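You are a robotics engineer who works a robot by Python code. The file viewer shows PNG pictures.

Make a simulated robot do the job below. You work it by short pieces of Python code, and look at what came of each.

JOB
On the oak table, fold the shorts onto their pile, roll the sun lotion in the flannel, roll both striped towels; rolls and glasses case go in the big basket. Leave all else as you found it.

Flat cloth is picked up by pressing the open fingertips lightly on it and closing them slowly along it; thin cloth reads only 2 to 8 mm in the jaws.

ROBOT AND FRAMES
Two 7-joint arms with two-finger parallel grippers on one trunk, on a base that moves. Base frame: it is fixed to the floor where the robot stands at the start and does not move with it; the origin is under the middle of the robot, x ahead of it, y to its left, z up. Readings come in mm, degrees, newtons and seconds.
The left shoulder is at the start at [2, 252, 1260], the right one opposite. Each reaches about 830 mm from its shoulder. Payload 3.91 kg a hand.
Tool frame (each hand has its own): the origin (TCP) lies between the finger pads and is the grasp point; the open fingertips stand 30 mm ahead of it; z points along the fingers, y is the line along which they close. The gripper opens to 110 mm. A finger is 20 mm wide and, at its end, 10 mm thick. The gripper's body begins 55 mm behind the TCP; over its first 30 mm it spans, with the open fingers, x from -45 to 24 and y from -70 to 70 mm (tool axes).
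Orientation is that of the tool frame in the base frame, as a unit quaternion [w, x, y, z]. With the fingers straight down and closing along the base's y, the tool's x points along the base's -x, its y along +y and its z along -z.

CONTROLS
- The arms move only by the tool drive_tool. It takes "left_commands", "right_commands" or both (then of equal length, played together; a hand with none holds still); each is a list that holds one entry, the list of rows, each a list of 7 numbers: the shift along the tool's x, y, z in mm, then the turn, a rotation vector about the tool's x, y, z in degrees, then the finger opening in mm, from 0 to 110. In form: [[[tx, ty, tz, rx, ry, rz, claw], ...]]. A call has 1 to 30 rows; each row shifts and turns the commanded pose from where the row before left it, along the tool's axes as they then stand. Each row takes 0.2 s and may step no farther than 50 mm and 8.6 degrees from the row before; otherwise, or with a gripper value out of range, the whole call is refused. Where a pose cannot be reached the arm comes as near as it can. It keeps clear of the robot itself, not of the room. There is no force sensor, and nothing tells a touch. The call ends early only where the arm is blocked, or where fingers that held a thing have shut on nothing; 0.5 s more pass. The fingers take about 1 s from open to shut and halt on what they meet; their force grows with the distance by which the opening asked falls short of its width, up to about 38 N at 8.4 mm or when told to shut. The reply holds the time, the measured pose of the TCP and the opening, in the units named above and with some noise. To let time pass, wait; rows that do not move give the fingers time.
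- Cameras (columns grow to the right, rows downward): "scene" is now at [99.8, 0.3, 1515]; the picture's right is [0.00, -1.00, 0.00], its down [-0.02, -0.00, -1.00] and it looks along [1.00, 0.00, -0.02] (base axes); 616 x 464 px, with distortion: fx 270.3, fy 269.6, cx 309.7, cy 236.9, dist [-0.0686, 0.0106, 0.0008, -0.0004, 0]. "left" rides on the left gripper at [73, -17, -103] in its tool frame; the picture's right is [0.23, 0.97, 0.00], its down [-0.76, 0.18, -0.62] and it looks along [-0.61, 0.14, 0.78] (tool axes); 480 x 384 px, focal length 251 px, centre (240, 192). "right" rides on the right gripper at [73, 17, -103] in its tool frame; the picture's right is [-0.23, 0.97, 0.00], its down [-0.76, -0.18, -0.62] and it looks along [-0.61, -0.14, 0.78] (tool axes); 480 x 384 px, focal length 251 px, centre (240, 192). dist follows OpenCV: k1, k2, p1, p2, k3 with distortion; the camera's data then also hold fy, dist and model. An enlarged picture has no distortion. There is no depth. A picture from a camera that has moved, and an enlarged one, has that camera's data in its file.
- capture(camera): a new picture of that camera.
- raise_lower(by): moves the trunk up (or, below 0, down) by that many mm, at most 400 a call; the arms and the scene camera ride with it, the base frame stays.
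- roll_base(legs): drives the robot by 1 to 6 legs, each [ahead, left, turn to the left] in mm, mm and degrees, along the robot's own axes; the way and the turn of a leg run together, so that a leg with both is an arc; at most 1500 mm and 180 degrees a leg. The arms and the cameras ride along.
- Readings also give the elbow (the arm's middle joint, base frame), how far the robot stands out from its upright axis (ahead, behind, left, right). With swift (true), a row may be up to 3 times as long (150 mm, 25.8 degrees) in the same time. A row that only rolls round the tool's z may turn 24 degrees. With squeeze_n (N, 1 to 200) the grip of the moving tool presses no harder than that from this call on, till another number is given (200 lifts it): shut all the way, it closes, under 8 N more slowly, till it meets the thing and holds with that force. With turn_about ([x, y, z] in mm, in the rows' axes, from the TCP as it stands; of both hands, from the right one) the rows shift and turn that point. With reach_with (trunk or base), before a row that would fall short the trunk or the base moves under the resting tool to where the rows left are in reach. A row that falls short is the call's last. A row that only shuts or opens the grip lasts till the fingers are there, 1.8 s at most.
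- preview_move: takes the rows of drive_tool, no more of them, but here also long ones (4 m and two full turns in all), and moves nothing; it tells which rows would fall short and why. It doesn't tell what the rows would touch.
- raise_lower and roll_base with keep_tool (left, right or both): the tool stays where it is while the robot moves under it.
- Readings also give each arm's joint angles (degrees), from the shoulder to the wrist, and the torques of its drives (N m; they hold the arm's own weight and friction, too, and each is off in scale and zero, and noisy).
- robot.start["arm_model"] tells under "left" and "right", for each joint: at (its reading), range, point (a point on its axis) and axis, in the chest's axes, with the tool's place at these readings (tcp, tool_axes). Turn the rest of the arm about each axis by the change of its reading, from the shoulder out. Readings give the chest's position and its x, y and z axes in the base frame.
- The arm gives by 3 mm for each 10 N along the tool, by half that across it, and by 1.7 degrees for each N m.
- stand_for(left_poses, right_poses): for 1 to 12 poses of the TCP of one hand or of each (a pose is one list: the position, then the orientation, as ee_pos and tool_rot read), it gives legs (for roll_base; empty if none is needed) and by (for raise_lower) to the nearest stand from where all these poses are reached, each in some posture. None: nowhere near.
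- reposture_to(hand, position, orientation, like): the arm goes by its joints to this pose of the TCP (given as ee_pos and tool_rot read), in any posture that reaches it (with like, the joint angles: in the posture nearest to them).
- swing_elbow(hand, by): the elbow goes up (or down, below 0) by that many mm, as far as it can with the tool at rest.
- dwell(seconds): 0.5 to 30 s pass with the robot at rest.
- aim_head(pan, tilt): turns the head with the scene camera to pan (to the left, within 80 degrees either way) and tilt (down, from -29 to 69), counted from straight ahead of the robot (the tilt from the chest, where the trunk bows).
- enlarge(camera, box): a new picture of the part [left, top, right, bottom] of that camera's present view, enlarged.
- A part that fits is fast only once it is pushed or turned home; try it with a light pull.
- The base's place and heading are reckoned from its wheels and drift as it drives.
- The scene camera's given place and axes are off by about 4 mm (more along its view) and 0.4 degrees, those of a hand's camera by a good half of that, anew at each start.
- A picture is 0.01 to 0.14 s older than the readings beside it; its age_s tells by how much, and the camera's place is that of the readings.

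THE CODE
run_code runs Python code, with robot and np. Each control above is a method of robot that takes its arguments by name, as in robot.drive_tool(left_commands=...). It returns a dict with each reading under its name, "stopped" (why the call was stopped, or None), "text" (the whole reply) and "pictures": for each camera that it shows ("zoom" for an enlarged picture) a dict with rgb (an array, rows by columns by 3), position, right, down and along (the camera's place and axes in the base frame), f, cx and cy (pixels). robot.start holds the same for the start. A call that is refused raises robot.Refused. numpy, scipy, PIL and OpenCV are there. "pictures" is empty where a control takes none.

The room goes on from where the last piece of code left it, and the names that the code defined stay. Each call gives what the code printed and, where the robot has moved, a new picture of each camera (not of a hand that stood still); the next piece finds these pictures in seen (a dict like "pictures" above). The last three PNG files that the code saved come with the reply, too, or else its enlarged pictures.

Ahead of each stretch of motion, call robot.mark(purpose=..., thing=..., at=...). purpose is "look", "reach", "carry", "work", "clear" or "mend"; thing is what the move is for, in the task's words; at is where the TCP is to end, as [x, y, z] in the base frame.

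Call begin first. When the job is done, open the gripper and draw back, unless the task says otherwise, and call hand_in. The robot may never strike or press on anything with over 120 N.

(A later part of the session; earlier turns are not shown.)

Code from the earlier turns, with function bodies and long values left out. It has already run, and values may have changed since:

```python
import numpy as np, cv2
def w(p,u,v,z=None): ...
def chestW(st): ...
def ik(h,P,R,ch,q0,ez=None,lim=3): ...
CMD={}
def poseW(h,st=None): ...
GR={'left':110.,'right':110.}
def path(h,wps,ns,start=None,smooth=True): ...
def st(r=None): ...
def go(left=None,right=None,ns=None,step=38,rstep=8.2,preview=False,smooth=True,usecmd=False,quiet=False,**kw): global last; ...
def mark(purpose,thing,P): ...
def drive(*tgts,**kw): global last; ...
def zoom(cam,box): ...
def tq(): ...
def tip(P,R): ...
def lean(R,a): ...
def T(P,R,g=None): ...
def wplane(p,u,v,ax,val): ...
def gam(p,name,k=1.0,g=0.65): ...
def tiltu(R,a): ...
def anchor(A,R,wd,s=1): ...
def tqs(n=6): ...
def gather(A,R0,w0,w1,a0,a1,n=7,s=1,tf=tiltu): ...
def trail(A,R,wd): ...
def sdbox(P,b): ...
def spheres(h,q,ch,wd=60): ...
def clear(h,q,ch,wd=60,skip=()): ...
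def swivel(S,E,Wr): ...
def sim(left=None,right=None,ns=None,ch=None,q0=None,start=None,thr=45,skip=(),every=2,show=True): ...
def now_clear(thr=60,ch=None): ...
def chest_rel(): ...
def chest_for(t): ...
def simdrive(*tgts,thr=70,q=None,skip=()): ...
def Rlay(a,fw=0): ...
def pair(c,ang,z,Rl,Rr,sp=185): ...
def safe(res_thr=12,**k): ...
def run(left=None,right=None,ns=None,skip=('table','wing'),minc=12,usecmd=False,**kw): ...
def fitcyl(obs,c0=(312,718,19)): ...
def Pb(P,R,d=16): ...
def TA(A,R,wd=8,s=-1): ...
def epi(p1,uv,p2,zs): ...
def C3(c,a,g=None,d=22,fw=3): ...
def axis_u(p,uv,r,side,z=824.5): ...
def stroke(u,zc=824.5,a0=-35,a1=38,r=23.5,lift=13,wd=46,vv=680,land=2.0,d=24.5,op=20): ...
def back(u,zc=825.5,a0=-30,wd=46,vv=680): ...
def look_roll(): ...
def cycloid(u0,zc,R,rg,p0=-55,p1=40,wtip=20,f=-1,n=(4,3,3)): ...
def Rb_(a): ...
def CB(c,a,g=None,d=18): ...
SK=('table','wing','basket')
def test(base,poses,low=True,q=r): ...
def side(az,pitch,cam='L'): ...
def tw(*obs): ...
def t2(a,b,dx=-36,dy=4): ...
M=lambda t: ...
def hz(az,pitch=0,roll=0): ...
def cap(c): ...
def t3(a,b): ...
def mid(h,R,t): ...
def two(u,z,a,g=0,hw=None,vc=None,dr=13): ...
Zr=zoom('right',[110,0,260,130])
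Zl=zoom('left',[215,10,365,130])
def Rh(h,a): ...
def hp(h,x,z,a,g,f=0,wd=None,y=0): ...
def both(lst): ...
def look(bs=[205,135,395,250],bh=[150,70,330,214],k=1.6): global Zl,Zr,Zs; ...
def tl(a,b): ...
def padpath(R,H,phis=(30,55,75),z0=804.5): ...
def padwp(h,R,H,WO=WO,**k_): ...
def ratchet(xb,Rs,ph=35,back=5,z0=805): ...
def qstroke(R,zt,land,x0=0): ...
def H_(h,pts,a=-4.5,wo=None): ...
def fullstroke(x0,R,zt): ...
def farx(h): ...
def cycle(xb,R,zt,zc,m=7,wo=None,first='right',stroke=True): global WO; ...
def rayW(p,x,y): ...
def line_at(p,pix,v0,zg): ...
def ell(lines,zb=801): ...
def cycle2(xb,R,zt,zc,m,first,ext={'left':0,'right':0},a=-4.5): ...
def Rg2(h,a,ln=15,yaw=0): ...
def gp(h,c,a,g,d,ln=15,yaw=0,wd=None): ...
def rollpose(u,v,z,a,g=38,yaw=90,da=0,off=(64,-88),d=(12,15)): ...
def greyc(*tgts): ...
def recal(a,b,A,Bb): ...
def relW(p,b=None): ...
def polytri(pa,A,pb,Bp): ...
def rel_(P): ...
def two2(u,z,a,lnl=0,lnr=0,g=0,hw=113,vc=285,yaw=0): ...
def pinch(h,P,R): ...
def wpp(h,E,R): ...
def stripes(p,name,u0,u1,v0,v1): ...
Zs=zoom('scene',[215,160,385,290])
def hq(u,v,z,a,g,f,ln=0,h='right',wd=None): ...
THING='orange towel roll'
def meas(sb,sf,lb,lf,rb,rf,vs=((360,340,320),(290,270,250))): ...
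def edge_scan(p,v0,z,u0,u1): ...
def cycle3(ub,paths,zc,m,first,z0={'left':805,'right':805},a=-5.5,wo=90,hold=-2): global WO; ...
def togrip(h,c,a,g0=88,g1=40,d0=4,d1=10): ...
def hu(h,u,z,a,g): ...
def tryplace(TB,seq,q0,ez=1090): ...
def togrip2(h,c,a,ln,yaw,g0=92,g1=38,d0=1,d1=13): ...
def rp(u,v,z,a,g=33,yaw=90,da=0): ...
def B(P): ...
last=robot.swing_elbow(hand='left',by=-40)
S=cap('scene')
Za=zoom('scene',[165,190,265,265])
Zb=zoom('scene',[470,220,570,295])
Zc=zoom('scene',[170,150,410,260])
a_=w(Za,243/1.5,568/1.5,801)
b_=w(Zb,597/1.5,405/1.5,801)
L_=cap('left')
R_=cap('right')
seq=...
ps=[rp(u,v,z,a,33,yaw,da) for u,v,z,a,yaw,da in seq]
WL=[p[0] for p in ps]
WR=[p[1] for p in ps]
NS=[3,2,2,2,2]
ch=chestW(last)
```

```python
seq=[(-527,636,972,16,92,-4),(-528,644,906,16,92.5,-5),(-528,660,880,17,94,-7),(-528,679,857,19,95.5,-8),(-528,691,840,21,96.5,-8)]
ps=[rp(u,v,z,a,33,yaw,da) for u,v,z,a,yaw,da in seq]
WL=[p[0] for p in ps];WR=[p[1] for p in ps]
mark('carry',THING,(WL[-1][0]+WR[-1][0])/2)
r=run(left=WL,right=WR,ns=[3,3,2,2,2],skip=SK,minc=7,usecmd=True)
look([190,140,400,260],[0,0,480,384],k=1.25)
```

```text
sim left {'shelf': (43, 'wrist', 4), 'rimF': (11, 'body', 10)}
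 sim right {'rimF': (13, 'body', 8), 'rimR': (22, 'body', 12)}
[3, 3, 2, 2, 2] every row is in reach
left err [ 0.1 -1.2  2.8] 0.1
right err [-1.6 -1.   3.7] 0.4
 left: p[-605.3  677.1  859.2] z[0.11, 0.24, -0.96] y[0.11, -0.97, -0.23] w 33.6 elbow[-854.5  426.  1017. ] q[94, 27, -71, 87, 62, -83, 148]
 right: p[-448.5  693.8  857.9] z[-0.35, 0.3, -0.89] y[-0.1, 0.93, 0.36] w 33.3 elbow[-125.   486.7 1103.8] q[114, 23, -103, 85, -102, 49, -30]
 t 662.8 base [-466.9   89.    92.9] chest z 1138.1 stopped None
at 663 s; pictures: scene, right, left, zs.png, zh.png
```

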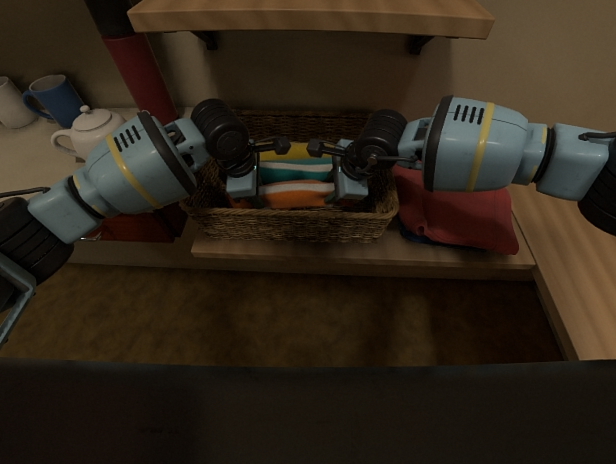

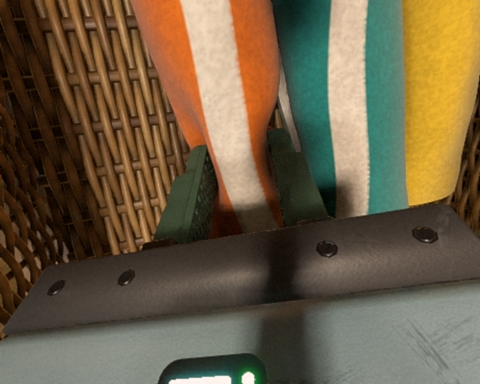

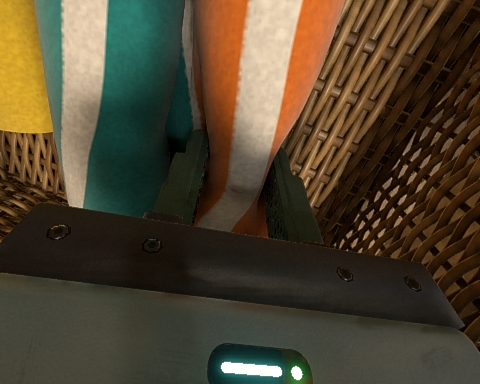

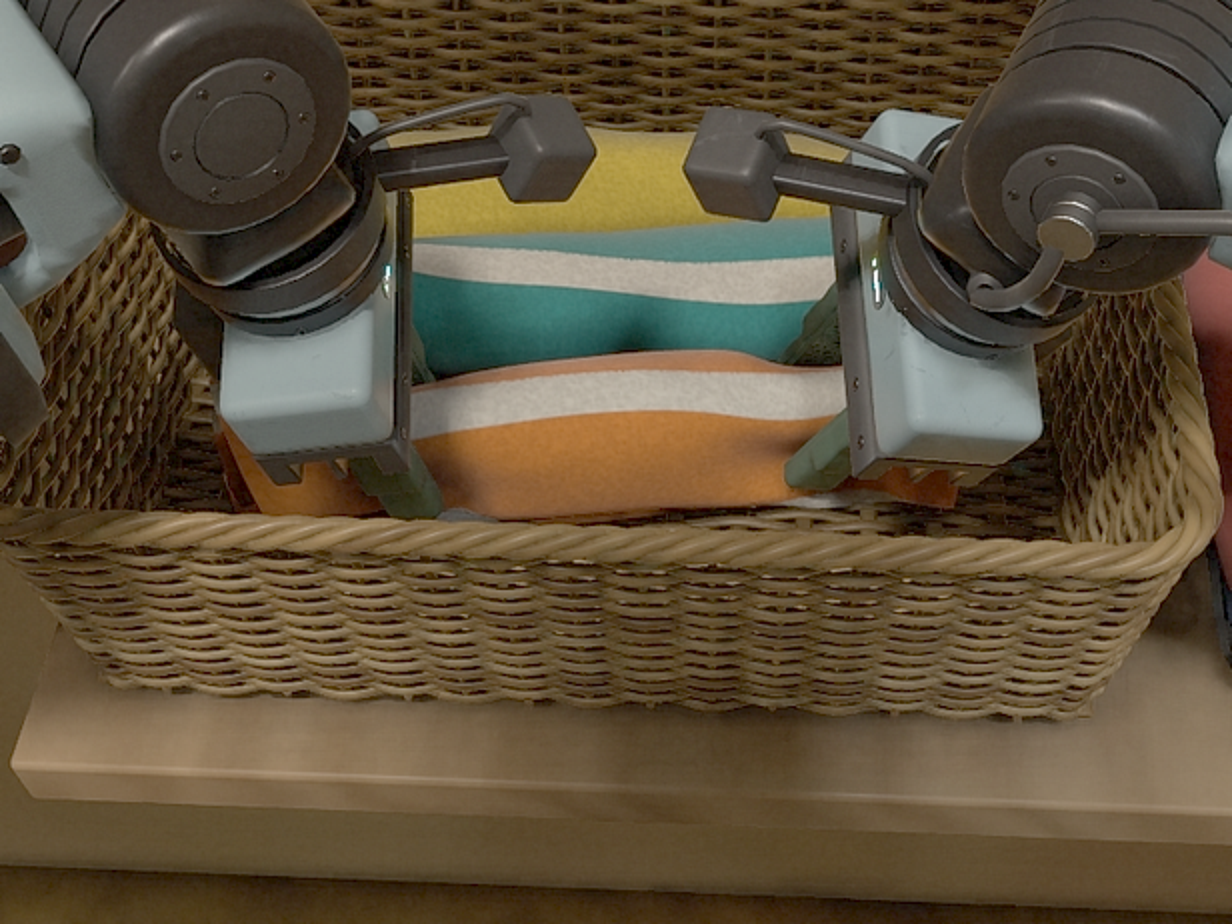

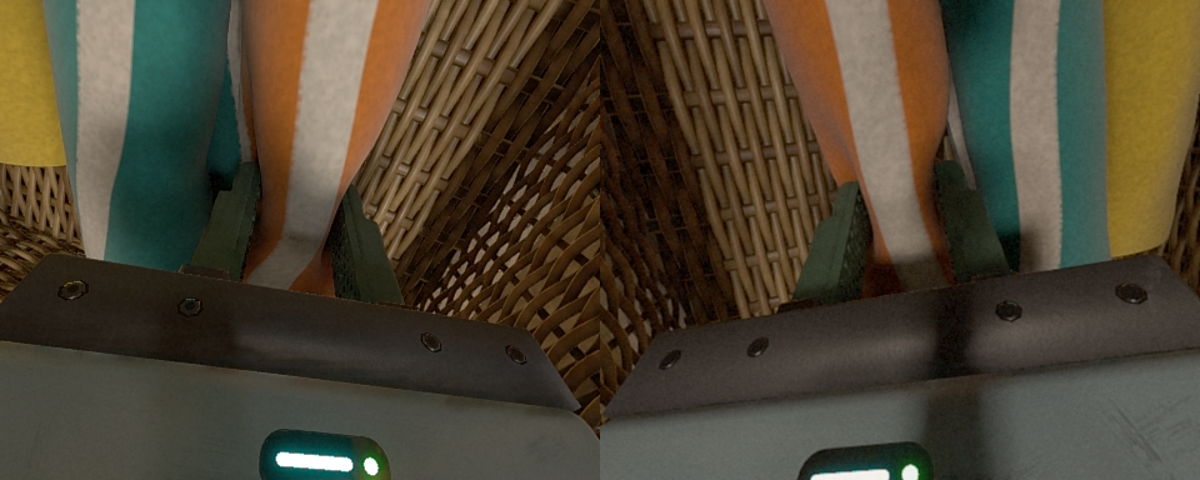

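```python
for h in('left','right'): CMD[h]=poseW(h)
seq=[(-528,687,848,20,96.5,-8,66),(-528,682,872,19,96.5,-7,70),(-528,664,925,19,95,-4,70),(-524,600,1010,16,93,0,80)]
ps=[rp(u,v,z,a,g,yaw,da) for u,v,z,a,yaw,da,g in seq]
WL=[p[0] for p in ps];WR=[p[1] for p in ps]
mark('clear',THING,(WL[-1][0]+WR[-1][0])/2)
r=run(left=WL,right=WR,ns=[3,2,2,3],skip=SK,minc=7,usecmd=True)
look([190,120,400,260],[0,0,480,384],k=1.6)
```

```text
sim left {'shelf': (40, 'wrist', 7), 'rimF': (14, 'body', 4)}
 sim right {'shelf': (35, 'wrist', 7), 'rimF': (26, 'body', 1), 'rimR': (22, 'body', 2)}
[3, 2, 2, 3] every row is in reach
left err [ 0.2  0.9 -2.6] 0.3
right err [ 0.3  0.1 -4. ] 0.4
 left: p[-601.8  592.2 1023.6] z[0.12, 0.28, -0.95] y[0.05, -0.96, -0.27] w 79.5 elbow[-887.5  426.8 1088. ] q[107, 33, -63, 110, 75, -100, 161]
 right: p[-442.7  600.1 1020.6] z[-0.32, 0.25, -0.91] y[-0.06, 0.96, 0.28] w 79.5 elbow[ -86.2  465.3 1201.8] q[132, 30, -96, 108, -89, 66, -14]
 t 666.3 base [-466.9   89.1   92.9] chest z 1138.4 stopped None
at 666 s; pictures: scene, right, left, zs.png, zh.png
```

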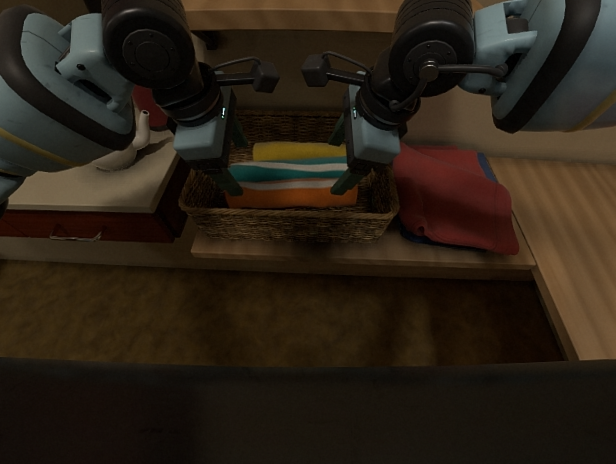

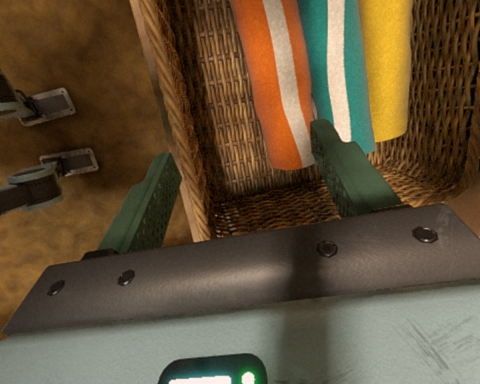

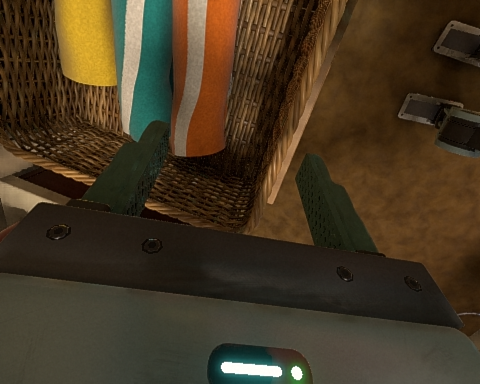

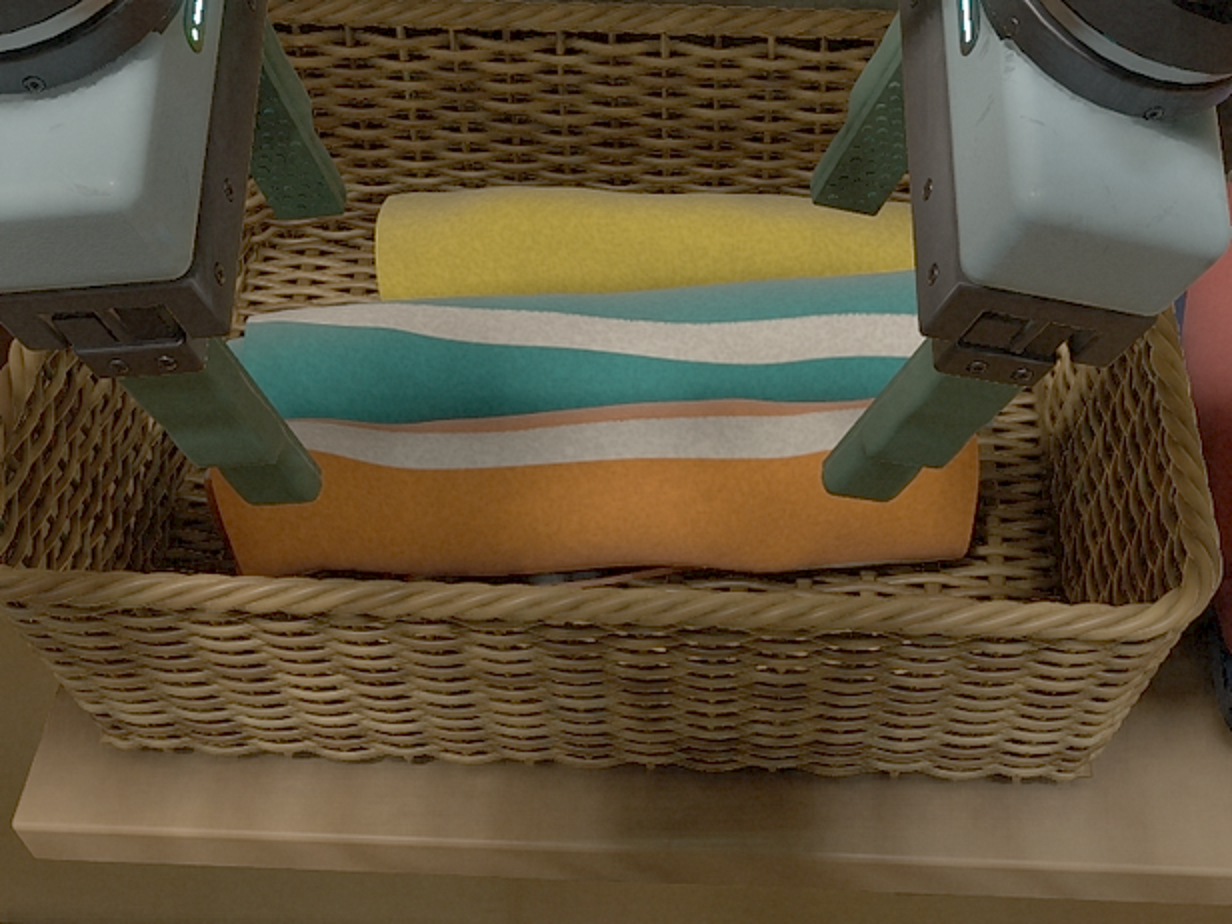

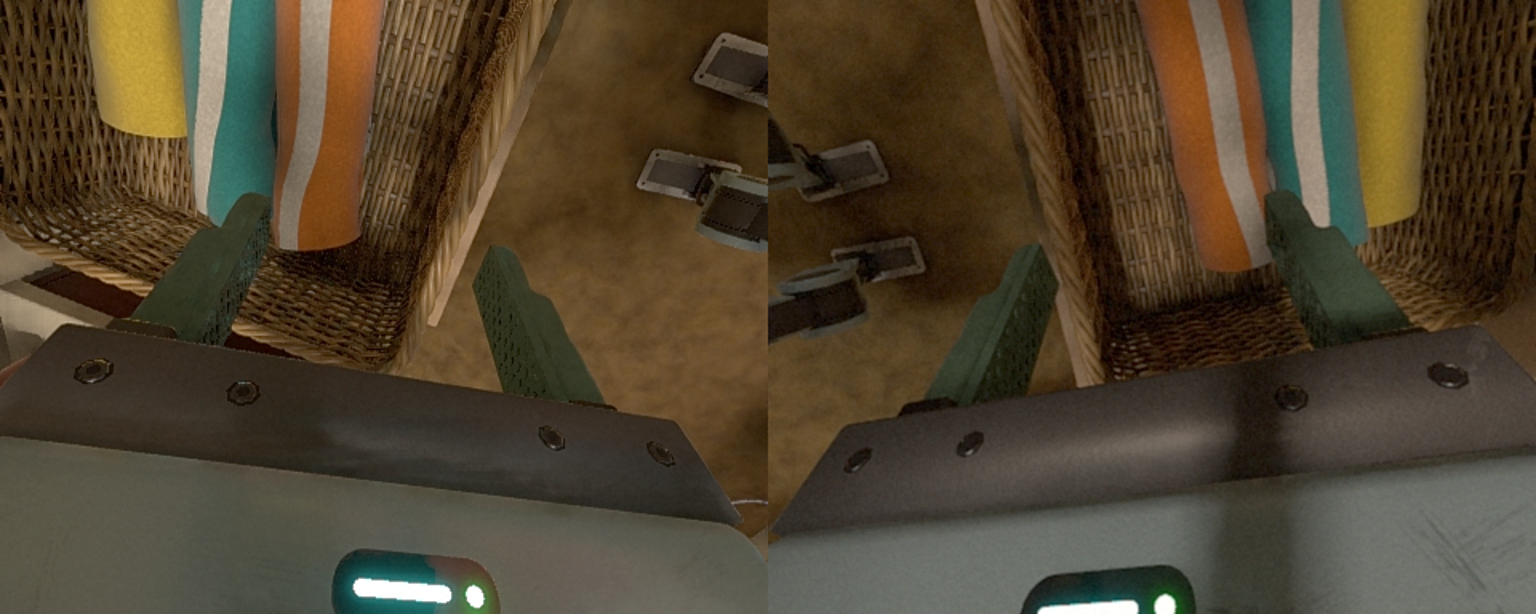

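```python
def rayW(pic,x,y):
    a=w(pic,x,y,900);b=w(pic,x,y,800);return a,(b-a)/np.linalg.norm(b-a)
def lineU(pic,pts,u0,z0):
    # silhouette points -> tangent line in the v-z plane at u0
    rs=[rayW(pic,*p) for p in pts];o=[]
    for z in(z0-20,z0+20):
        q=np.array([a+d*(z-a[2])/d[2] for a,d in rs]);q=q[q[:,0].argsort()];c=np.polyfit(q[:,0],q[:,1],min(2,len(q)-1));o.append([np.polyval(c,u0),z])
    o=np.array(o);d=o[1]-o[0];d/=np.linalg.norm(d);return o.mean(0),np.array([d[1],-d[0]])
s2=lambda p:[(x/2,y/2) for x,y in p];l2=lambda p:[(x/1.6,y/1.6) for x,y in p];r2=lambda p:[((x-768)/1.6,y/1.6) for x,y in p]
osb=s2([(300,420),(400,423),(560,415),(720,401),(860,400)]);osf=s2([(300,573),(500,574),(700,568),(950,558)])
olb=l2([(275,10),(276,100),(275,200)]);olf=l2([(383,10),(372,100),(361,200)])
orb=r2([(1243,10),(1258,80),(1268,150)]);orf=r2([(1138,10),(1165,100),(1190,210)])
for u0 in(-620,-570): print(u0,*ell([lineU(Zs,osb,u0,855),lineU(Zs,osf,u0,820),lineU(Zl,olb,u0,845),lineU(Zl,olf,u0,830)],808))
for u0 in(-520,-450): print(u0,*ell([lineU(Zs,osb,u0,855),lineU(Zs,osf,u0,820),lineU(Zr,orb,u0,845),lineU(Zr,orf,u0,830)],808))
# stands for the case
CASE=np.array([532,728,822.])
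for T in[(-150,300,0),(-120,300,0),(-180,300,0),(-150,290,10)]:
    ch=chest_for(T)
    for a,ln,yaw in[(20,0,0),(25,0,0),(20,-10,0)]:
        P,R,g=gp('left',CASE,a,100,12,ln,yaw)
        q,e,E,Wr=ik('left',P,R,ch,np.array(last['left_joint angles']),lim=1)
        print(T,a,ln,q.round(),round(e,1),{n:(round(x[0]),x[1]) for n,x in clear('left',q,ch,100,('table','case')).items() if x[0]<70})
```

```text
-620 [686.7  32.   31. ] [-0.2 -3.7 -0.2  2.6]
-570 [694.6  33.7  28.5] [-0.1 -1.3  0.   0.9]
-520 [694.7  31.8  32.1] [-0.1 -1.8 -0.1  1.3]
-450 [699.1  29.6  35. ] [ 0.  -1.3 -0.2  0.9]
(-150, 300, 0) 20 0 [ 95.  45. -68.  60.  69. -68. 103.] 0.0 {'wallL': (68, 'elbow')}
(-150, 300, 0) 25 0 [ 93.  48. -68.  65.  67. -62. 107.] 0.0 {'wallL': (54, 'elbow')}
(-150, 300, 0) 20 -10 [ 98.  44. -75.  63.  60. -70. 113.] 0.0 {}
(-120, 300, 0) 20 0 [ 92.  51. -68.  71.  69. -68. 108.] 0.0 {'wallL': (43, 'elbow')}
(-120, 300, 0) 25 0 [ 91.  54. -68.  75.  66. -62. 112.] 0.0 {'wallL': (31, 'elbow')}
(-120, 300, 0) 20 -10 [ 96.  50. -74.  74.  59. -71. 118.] 0.0 {'wallL': (49, 'elbow')}
(-180, 300, 0) 20 0 [ 98.  38. -67.  46.  70. -67.  96.] 0.0 {}
(-180, 300, 0) 25 0 [ 95.  42. -67.  53.  68. -62. 100.] 0.0 {}
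(-180, 300, 0) 20 -10 [100.  37. -75.  50.  61. -68. 107.] 0.0 {}
(-150, 290, 10) 20 0 [101.  24. -69.  36.  69. -66.  91.] 0.0 {}
(-150, 290, 10) 25 0 [ 99.  29. -69.  46.  68. -62.  96.] 0.0 {}
(-150, 290, 10) 20 -10 [102.  24. -76.  42.  62. -66. 103.] 0.0 {}
at 666 s; pictures: none, as the robot has not moved
```

```python
TC=(-175,295,0)
for legs in[((-365,65,20),TC),((-405,45,52),(-340,90,10),TC),((-400,50,45),(-300,130,5),TC),((-380,60,30),TC)]:
    print(legs);simdrive(*legs,thr=80);greyc(*legs)
```

```text
((-365, 65, 20), (-175, 295, 0))
{('left', 'shelf'): (19, 'elbow', [-397.0, 89.0, 46.0]), ('left', 'teapot'): (46, 'elbow', [-444.0, 95.0, 77.0]), ('right', 'shelf'): (73, 'body', [-467.0, 89.0, 93.0]), ('body', 'wing'): (67, [-175.0, 295.0, 0.0])}
grey (59, [-467.0, 89.0, 93.0])
((-405, 45, 52), (-340, 90, 10), (-175, 295, 0))
{('left', 'shelf'): (36, 'elbow', [-381.0, 70.0, 34.0]), ('left', 'teapot'): (64, 'elbow', [-437.0, 76.0, 75.0]), ('right', 'shelf'): (73, 'body', [-467.0, 89.0, 93.0]), ('body', 'wing'): (67, [-175.0, 295.0, 0.0])}
grey (50, [-405.0, 45.0, 52.0])
((-400, 50, 45), (-300, 130, 5), (-175, 295, 0))
{('left', 'shelf'): (27, 'elbow', [-371.0, 86.0, 31.0]), ('left', 'teapot'): (57, 'elbow', [-439.0, 82.0, 76.0]), ('right', 'shelf'): (73, 'body', [-467.0, 89.0, 93.0]), ('body', 'wing'): (67, [-175.0, 295.0, 0.0])}
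grey (47, [-400.0, 50.0, 45.0])
((-380, 60, 30), (-175, 295, 0))
{('left', 'shelf'): (28, 'elbow', [-401.0, 78.0, 48.0]), ('left', 'teapot'): (50, 'elbow', [-440.0, 91.0, 75.0]), ('right', 'shelf'): (73, 'body', [-467.0, 89.0, 93.0]), ('body', 'wing'): (67, [-175.0, 295.0, 0.0])}
grey (59, [-467.0, 89.0, 93.0])
at 666 s; pictures: none, as the robot has not moved
```

```python
THING='glasses case'
mark('reach',THING,(350,370,1023))
drive((-405,45,52),(-335,80,10),TC)
for h in('left','right'): CMD[h]=poseW(h)
S=cap('scene');gam(S,'/tmp/a.png',2.0,0.55)
```

```text
legs [[-23.9, -73.9, -40.9], [79.8, -6.2, -42.0], [178.4, 200.5, -10.0]] took 6.6
 left: p[ 328.6  432.8 1023.2] z[0.28, -0.12, -0.95] y[-0.96, -0.04, -0.27] w 79.5 elbow[ 166.2  721.1 1087. ] q[107, 33, -63, 111, 75, -100, 161]
 right: p[ 334.7  273.4 1020.6] z[0.25, 0.31, -0.92] y[0.96, 0.04, 0.28] w 79.5 elbow[ 194.8  -81.9 1202. ] q[132, 30, -96, 108, -89, 66, -14]
 t 672.9 base [-178.1  302.1    1.8] chest z 1138.0 stopped None
at 673 s; pictures: scene, right, left, a.png
```

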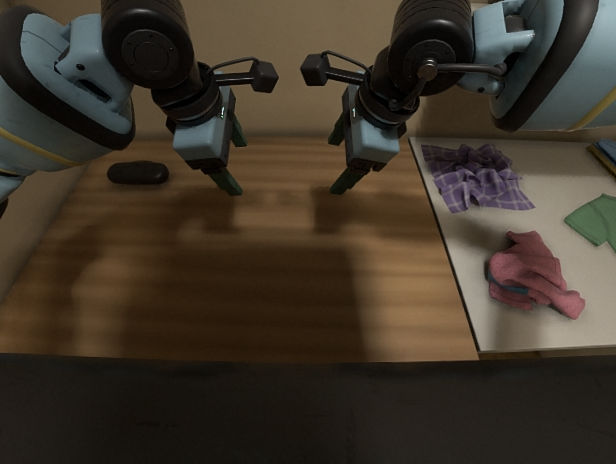

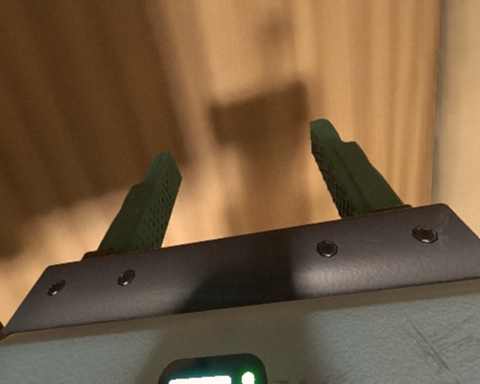

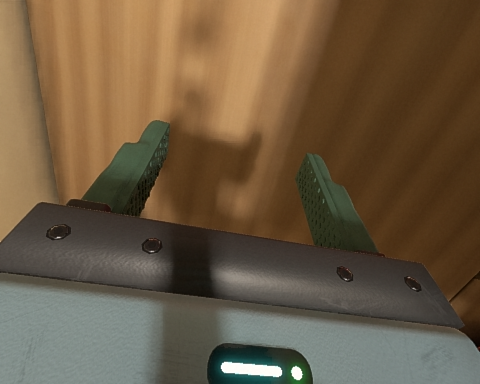

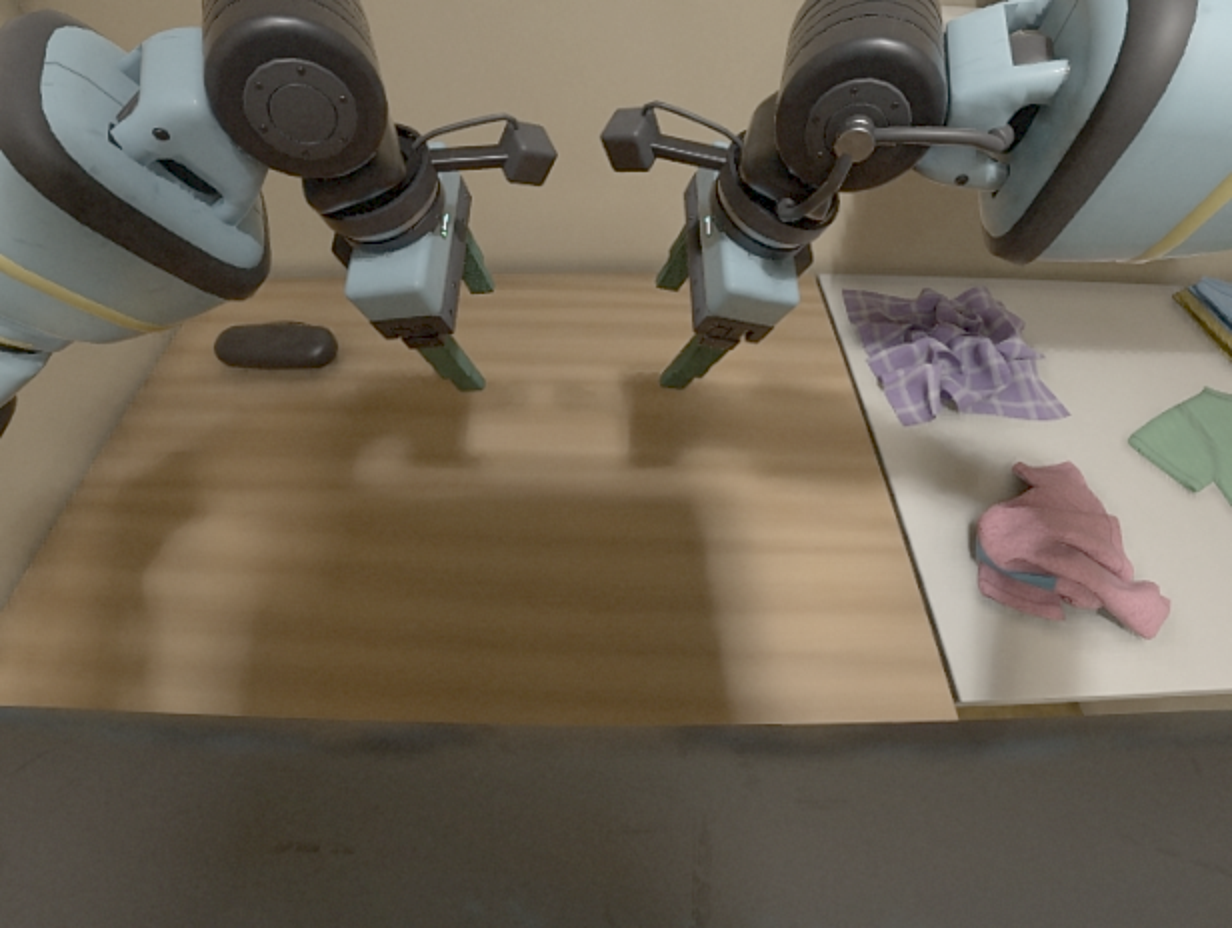

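```python
Zc=zoom('scene',[95,140,185,207]);gam(Zc,'/tmp/a.png',2.0,0.45)
for p in[(818,275),(880,475),(955,703),(500,275),(260,279),(180,330),(90,470),(10,595)]: print(p,w(S,p[0]/2,p[1]/2,801).round())
```

```text
(818, 275) [709.  33. 801.]
(880, 475) [349.  29. 801.]
(955, 703) [110.  17. 801.]
(500, 275) [690. 504. 801.]
(260, 279) [681. 873. 801.]
(180, 330) [567. 944. 801.]
(90, 470) [327. 934. 801.]
(10, 595) [173. 930. 801.]
at 673 s; pictures: a.png
```

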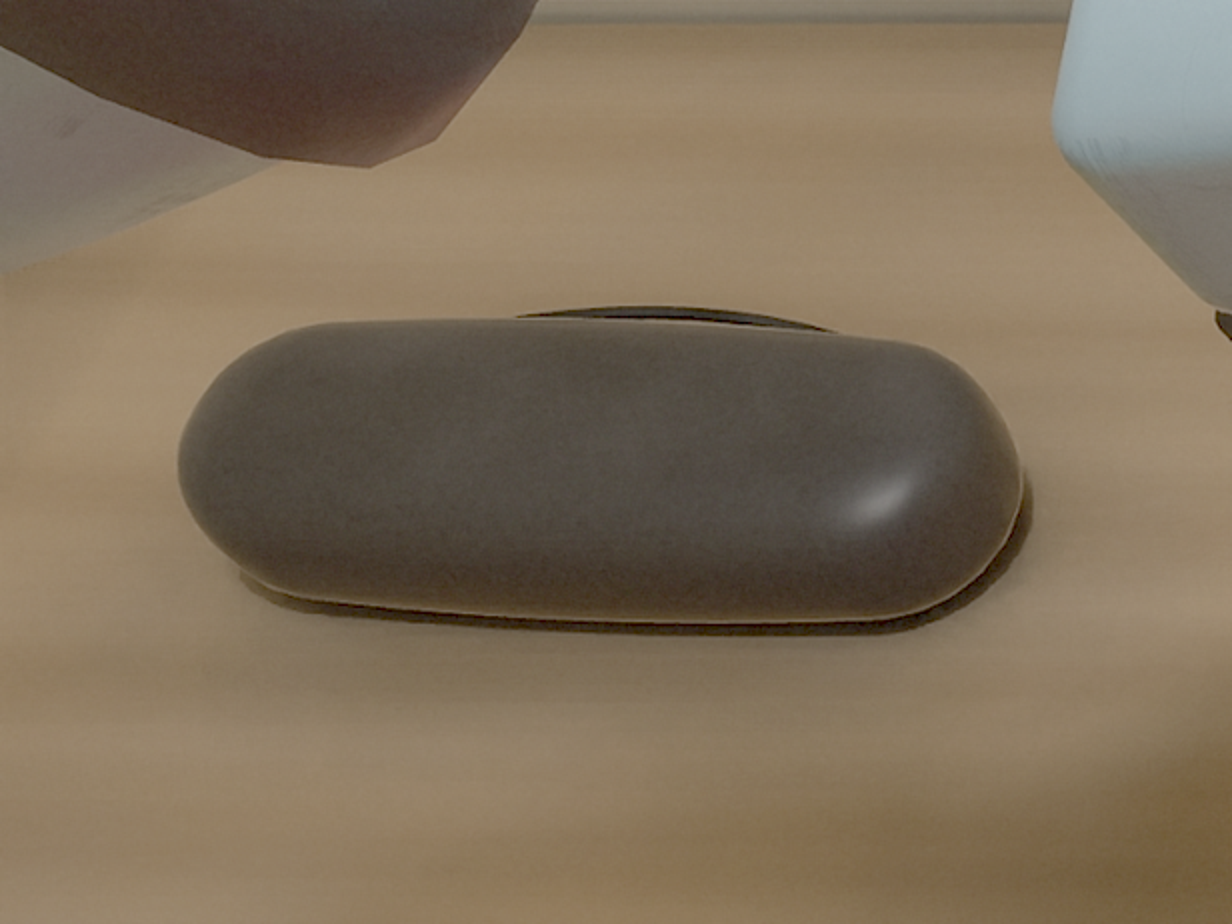

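```python
Za=zoom('scene',[380,115,460,175]);Zb=zoom('scene',[440,305,520,365])
gam({'rgb':np.hstack([Za['rgb'],Zb['rgb']])},'/tmp/a.png',1.25,0.55)
for p,z in [((178,460),822),((1022,490),822),((600,320),835),((600,621),810),((400,608),810),((800,623),810),((400,321),835),((850,334),835),((650,307),803),((520,317),803),((835,331),803),((650,307),822)]:
    print(p,z,w(Zc,p[0]/2,p[1]/2,z).round())
```

```text
(178, 460) 822 [511. 851. 822.]
(1022, 490) 822 [508. 678. 822.]
(600, 320) 835 [540. 770. 835.]
(600, 621) 810 [481. 760. 810.]
(400, 608) 810 [483. 801. 810.]
(800, 623) 810 [481. 720. 810.]
(400, 321) 835 [538. 810. 835.]
(850, 334) 835 [538. 718. 835.]
(650, 307) 803 [582. 793. 803.]
(520, 317) 803 [578. 820. 803.]
(835, 331) 803 [575. 750. 803.]
(650, 307) 822 [560. 774. 822.]
at 673 s; pictures: a.png
```

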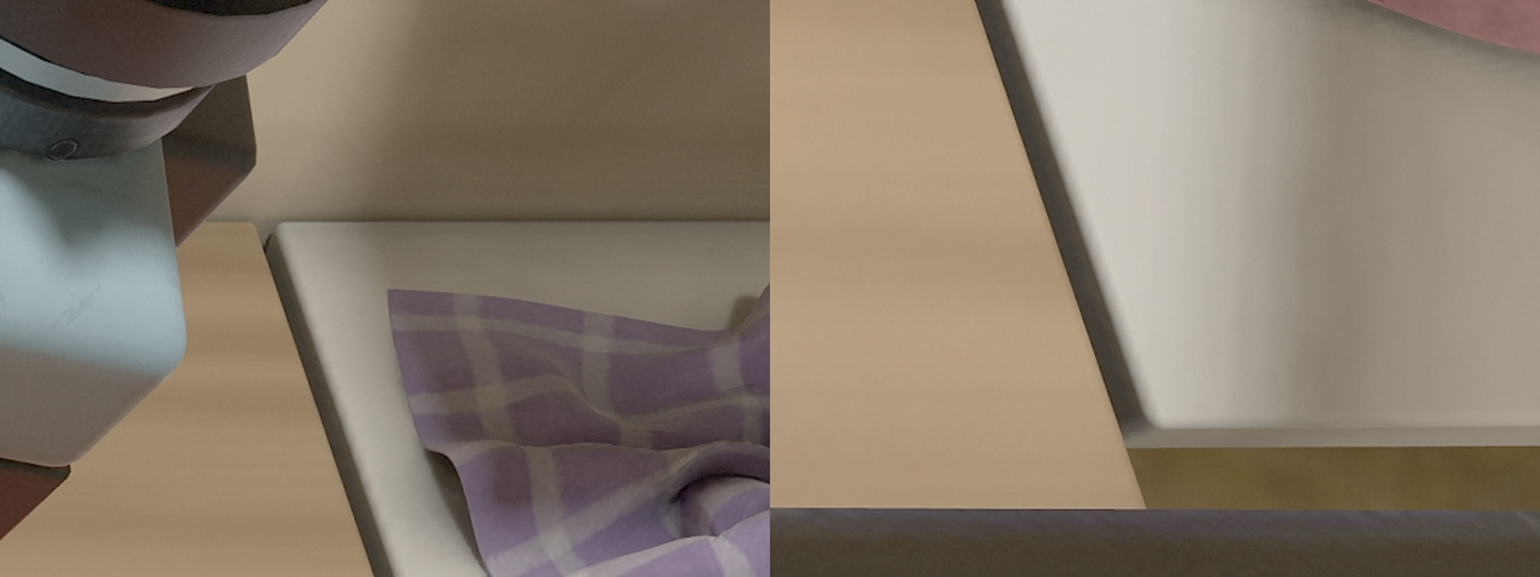

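```python
a_=w(Za,257/1.25,222/1.25,801);b_=w(Zb,373/1.25,507/1.25,801);print(a_.round(1),b_.round(1))
L0=np.linalg.norm(a_-b_);recal(a_,b_,(710,0),(710-L0,0));st()
for p,z in [((178,460),822),((1022,490),822),((600,320),835),((600,621),810),((400,608),810),((800,623),810),((650,307),803)]:
    print(p,z,w(Zc,p[0]/2,p[1]/2,z).round())
```

```text
[710.7  38.8 801. ] [ 96.3  17.8 801. ]
shift [ 1.1 14.6] 1.96 len 614.8 614.8
 left: p[ 341.5  406.8 1023.2] z[0.27, -0.13, -0.95] y[-0.96, -0.01, -0.27] w 79.5 elbow[ 189.1  700.4 1087. ] q[107, 33, -63, 111, 75, -100, 161]
 right: p[ 342.3  247.3 1020.6] z[0.26, 0.31, -0.92] y[0.96, 0.01, 0.28] w 79.5 elbow[ 190.3 -103.1 1202. ] q[132, 30, -96, 108, -89, 66, -14]
 t 672.9 base [-169.3  293.5   -0.2] chest z 1138.0 stopped None
(178, 460) 822 [538. 819. 822.]
(1022, 490) 822 [529. 646. 822.]
(600, 320) 835 [564. 737. 835.]
(600, 621) 810 [505. 728. 810.]
(400, 608) 810 [508. 770. 810.]
(800, 623) 810 [504. 688. 810.]
(650, 307) 803 [607. 759. 803.]
at 673 s; pictures: none, as the robot has not moved
```

```python
CASE=np.array([534,732,821.]);YC=-2.9;AC=14;LC=3
Pp,Rp,_=gp('left',CASE+[-14,0,100],AC,96,10,LC,YC)
mark('reach',THING,Pp)
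r=run(left=[((CMD['left'][0]+Pp)/2+[0,0,15],mid('left',Rp,.5),90),(Pp,Rp,96)],ns=[5,5],skip=('table','wing'),usecmd=True)
if r: 
    Zl=zoom('left',[50,0,430,304]);gam(Zl,'/tmp/a.png',2.0,0.5)
```

```text
sim left {}
[5, 5] every row is in reach
left err [-0.2  0.2 -0.1] 0.4
 left: p[515.  733.4 940.3] z[0.24, -0.07, -0.97] y[-0.97, 0.05, -0.24] w 94.5 elbow[ 163.6  740.3 1086.1] q[105, 41, -61, 49, 72, -85, 91]
 right: p[ 342.2  247.2 1020.7] z[0.27, 0.31, -0.91] y[0.96, 0.01, 0.28] w 79.5 elbow[ 191.6 -103.1 1202.1] q[132, 30, -96, 108, -89, 66, -14]
 t 675.4 base [-169.1  293.7   -0.2] chest z 1137.7 stopped None
at 675 s; pictures: scene, left, a.png
```

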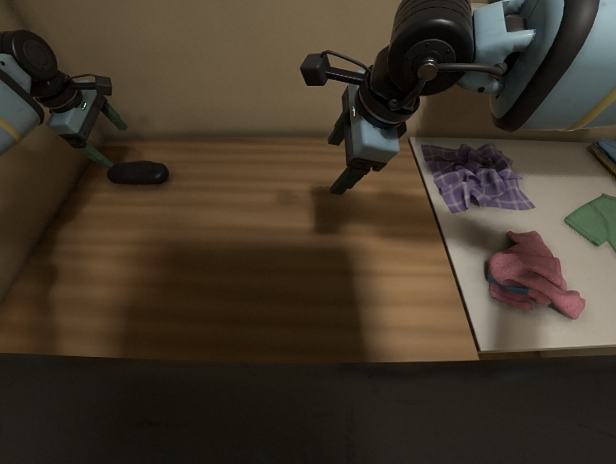

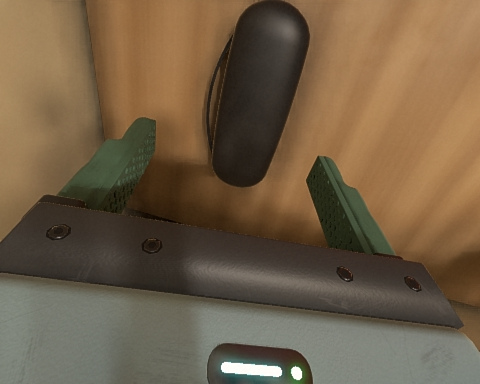

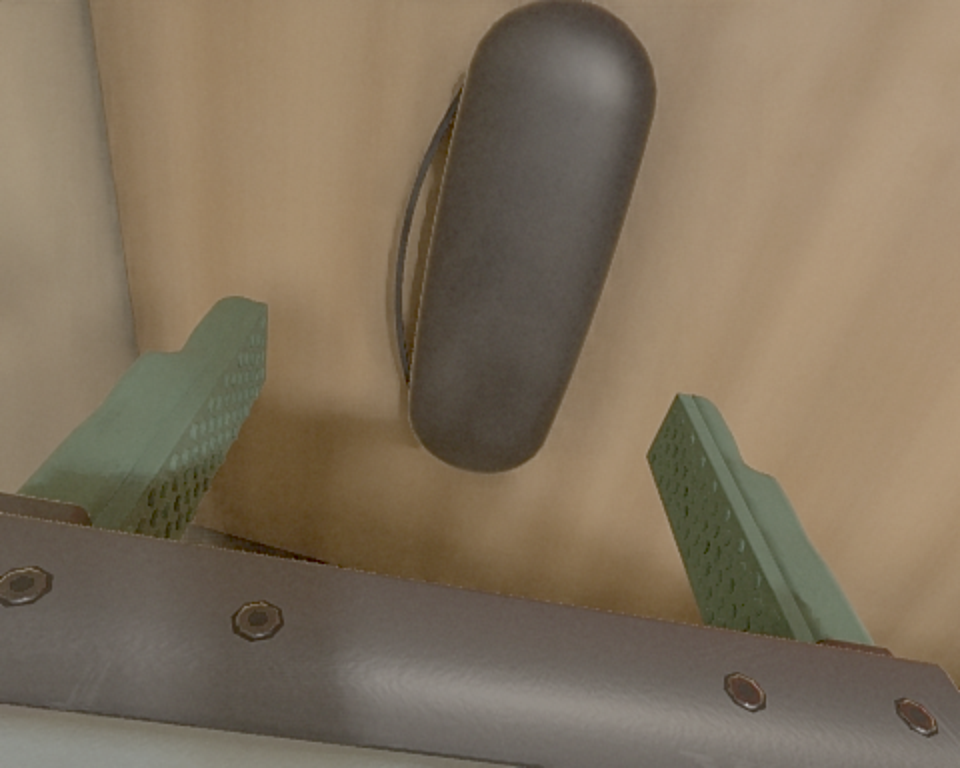

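```python
h2=lambda p:[(x/2,y/2) for x,y in p]
cb=h2([(463,90),(437,210),(413,370)]);cf=h2([(650,130),(610,270),(560,410)])
sb_=h2([(400,321),(600,320),(850,334)]);sf_=h2([(400,608),(600,621),(800,623)])
for v0 in(700,730,760): print(v0,*ell([line_at(Zc,sb_,v0,835),line_at(Zc,sf_,v0,810),line_at(Zl,cb,v0,822),line_at(Zl,cf,v0,822)]))
for p in[(570,0),(487,471),(402,250),(463,85),(409,385)]: print(p,w(Zl,p[0]/2,p[1]/2,822).round(),w(Zl,p[0]/2,p[1]/2,832).round())
for z in(820,826,832,838): print(z,w(Zc,650/2,310/2,z).round(),w(Zl,404/2,230/2,z).round())
```

```text
700 [527.7  29.8  26. ] [ 0.1  0.7 -0.  -0.4]
730 [528.6  30.2  26.6] [ 0.2  0.9 -0.  -0.5]
760 [530.   29.4  26.4] [ 0.1  0.3 -0.  -0.2]
(570, 0) [530. 651. 822.] [529. 652. 832.]
(487, 471) [524. 811. 822.] [523. 805. 832.]
(402, 250) [572. 730. 822.] [569. 727. 832.]
(463, 85) [558. 677. 822.] [555. 676. 832.]
(409, 385) [563. 782. 822.] [560. 777. 832.]
820 [585. 742. 820.] [572. 724. 820.]
826 [578. 736. 826.] [570. 722. 826.]
832 [571. 730. 832.] [569. 721. 832.]
838 [564. 725. 838.] [567. 719. 838.]
at 675 s; pictures: none, as the robot has not moved
```

```python
AC=12;LC=2;YC=-2.4
g1=gp('left',(532,730,824),AC,90,8,LC,YC);g2=gp('left',(530,730,824),AC,74,12,LC,YC)
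mark('reach',THING,g2[0])
r=run(left=[g1,g2],ns=[4,2],skip=('table','wing','case'),usecmd=True)
r=go(left=[(g2[0],g2[1],0)],ns=[1],usecmd=True,squeeze_n=20)
Zl=zoom('left',[50,0,430,304]);gam(Zl,'/tmp/a.png',2.0,0.5)
Zc=zoom('scene',[80,125,185,204]);gam(Zc,'/tmp/b.png',1.5,0.45)
```

```text
sim left {}
[4, 2] every row is in reach
left err [ 4.3 -0.4 16.7] 3.2
 left: p[530.6 730.4 858.3] z[0.26, -0.05, -0.96] y[-0.96, 0.04, -0.26] w 75.1 elbow[ 176.8  711.8 1057. ] q[100, 35, -63, 38, 71, -74, 87]
 right: p[ 339.9  246.  1021.1] z[0.26, 0.31, -0.91] y[0.96, 0.01, 0.28] w 79.5 elbow[ 191.6 -103.1 1202.1] q[132, 30, -96, 108, -89, 66, -14]
 t 676.9 base [-169.1  293.7   -0.2] chest z 1138.5 stopped None
left err [ 7.4 -2.5 23.4] 3.4
 left: p[533.7 728.3 865. ] z[0.26, -0.05, -0.96] y[-0.96, 0.05, -0.27] w 22.9 elbow[ 178.9  710.  1059.1] q[101, 35, -63, 38, 71, -74, 86]
 right: p[ 340.   245.2 1021.8] z[0.27, 0.31, -0.91] y[0.96, 0.01, 0.28] w 79.5 elbow[ 191.6 -103.1 1202.1] q[132, 30, -96, 108, -89, 66, -14]
 t 682.1 base [-169.1  293.7   -0.2] chest z 1138.4 stopped None
at 682 s; pictures: scene, left, a.png, b.png
```

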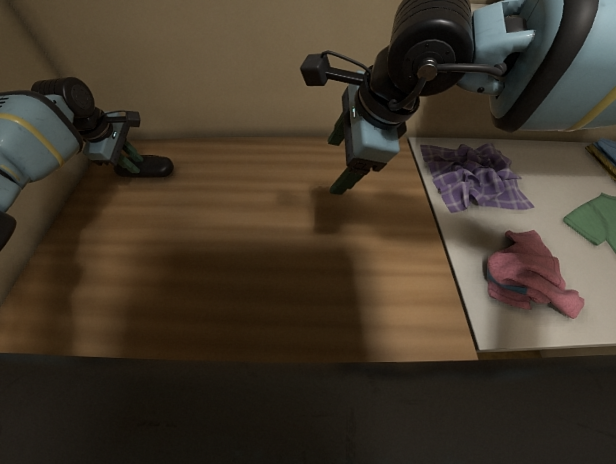

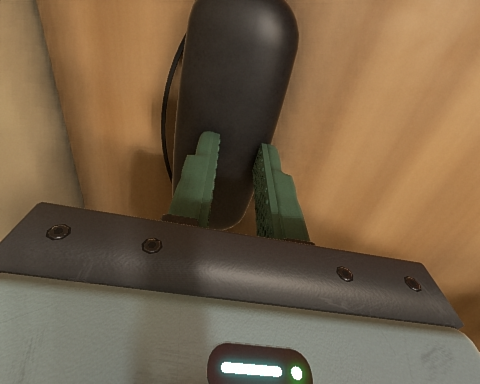

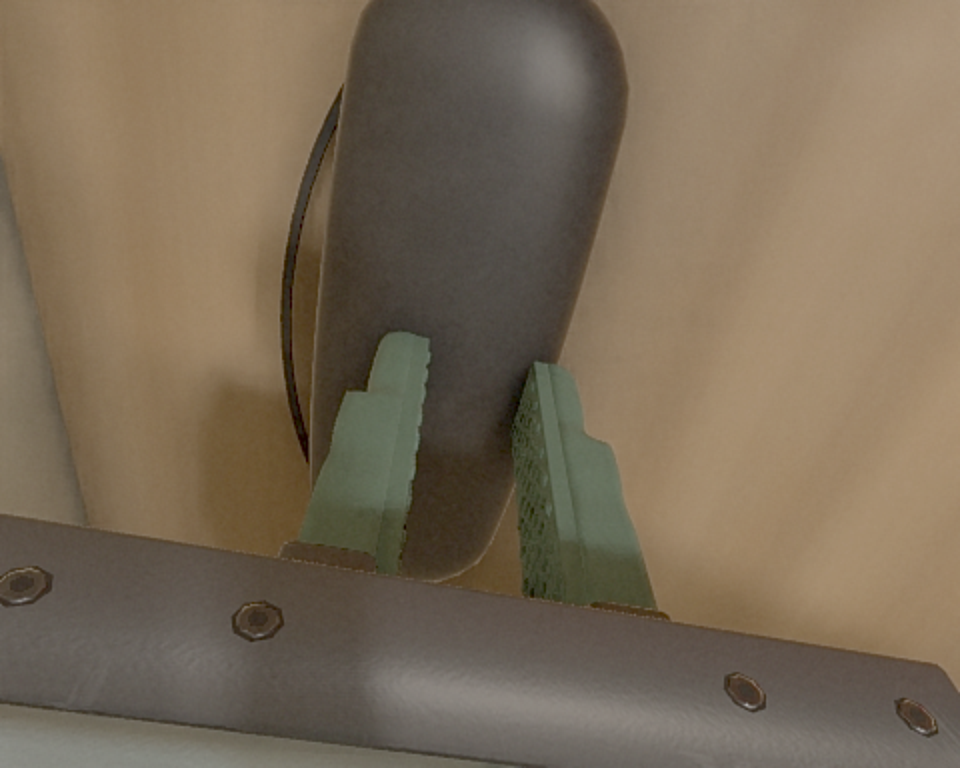

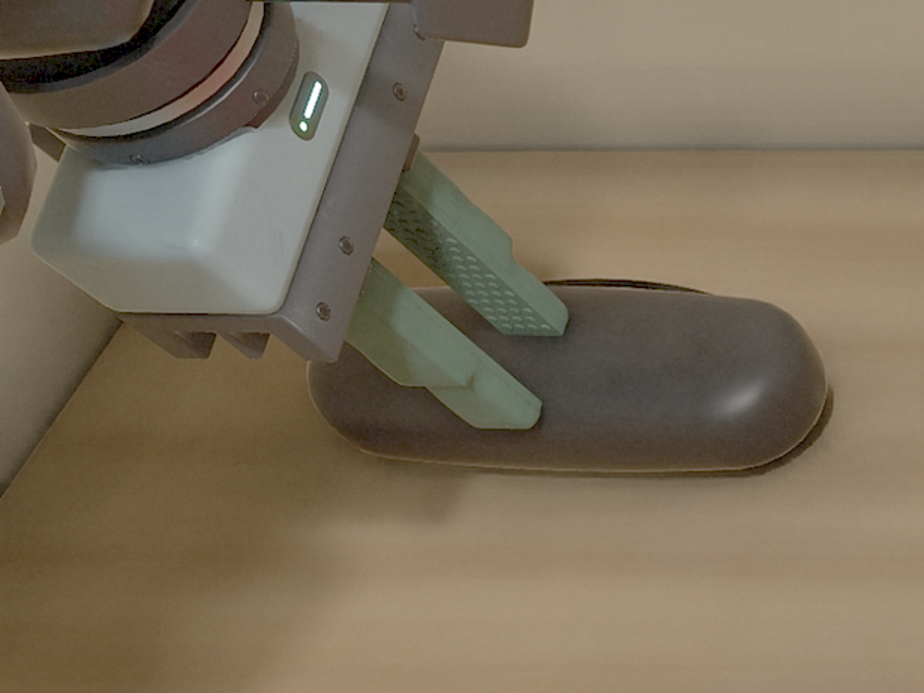

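```python
print(last['text'][:900])
CMD['left']=poseW('left');GR['left']=23.
P0,R0=CMD['left'];R1=Rg2('left',8,2,YC)
mark('mend',THING,P0+[12,0,55])
r=go(left=[(P0+[-2,0,35],R0,40),(P0+[14,0,58],R1,108),(P0+[14,0,58],R1,108)],ns=[2,2,1],usecmd=True,squeeze_n=20)
Zl=zoom('left',[50,0,430,304]);gam(Zl,'/tmp/a.png',2.0,0.5)
Zc=zoom('scene',[80,125,185,204]);gam(Zc,'/tmp/b.png',2,0.45)
```

```text
t: 682.1
left_ee_pos: [2479.4, 568.4, 865.0]
left_tool_rot: [0.078, -0.669, 0.731, -0.11]
left_width: 22.9
left_joint angles: [100.8, 34.6, -62.7, 37.5, 70.9, -74.4, 86.3]
left_joint torques: [-4.05, 2.78, -4.6, -6.63, -0.42, -5.65, 0.39]
left_elbow: [2124.2, 563.0, 1059.1]
right_ee_pos: [2268.2, 92.7, 1021.8]
right_tool_rot: [-0.006, 0.685, 0.698, 0.208]
right_width: 79.5
right_joint angles: [132.0, 30.2, -96.2, 107.6, -89.2, 66.3, -14.2]
right_joint torques: [16.06, -0.64, 7.94, -1.56, -0.02, -0.3, 0.12]
right_elbow: [2107.1, -250.0, 1202.1]
left joints allow a turn about the tool's z of: [250.0, -90.0]
trunk travel left (down, up): [-393.0, 121.0]
robot x, y, heading: [1761.2, 159.7, -2.3]
stands out: [740.0, 300.0, 510.0, 460.0]
chest position: [1807.9, 153.6, 1138.4]
chest axes: [[0.8876, -0.0321, -0.4594], [0.037, 0.9993, 0.0017], [0.4591, -0.0185, 0.8882]]
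head pan, tilt: [-0.1, 5
left err [-13.    2.6 -31.8] 0.6
 left: p[534.7 731.  891.2] z[0.15, -0.04, -0.99] y[-0.99, 0.04, -0.15] w 108.2 elbow[ 209.9  658.  1096.8] q[109, 25, -63, 16, 70, -81, 77]
 right: p[ 342.1  247.3 1021.7] z[0.27, 0.31, -0.91] y[0.96, 0.01, 0.28] w 79.5 elbow[ 190.5 -103.1 1201.9] q[132, 30, -96, 108, -89, 66, -14]
 t 684.1 base [-169.2  293.7   -0.2] chest z 1138.2 stopped None
at 684 s; pictures: scene, left, a.png, b.png
```

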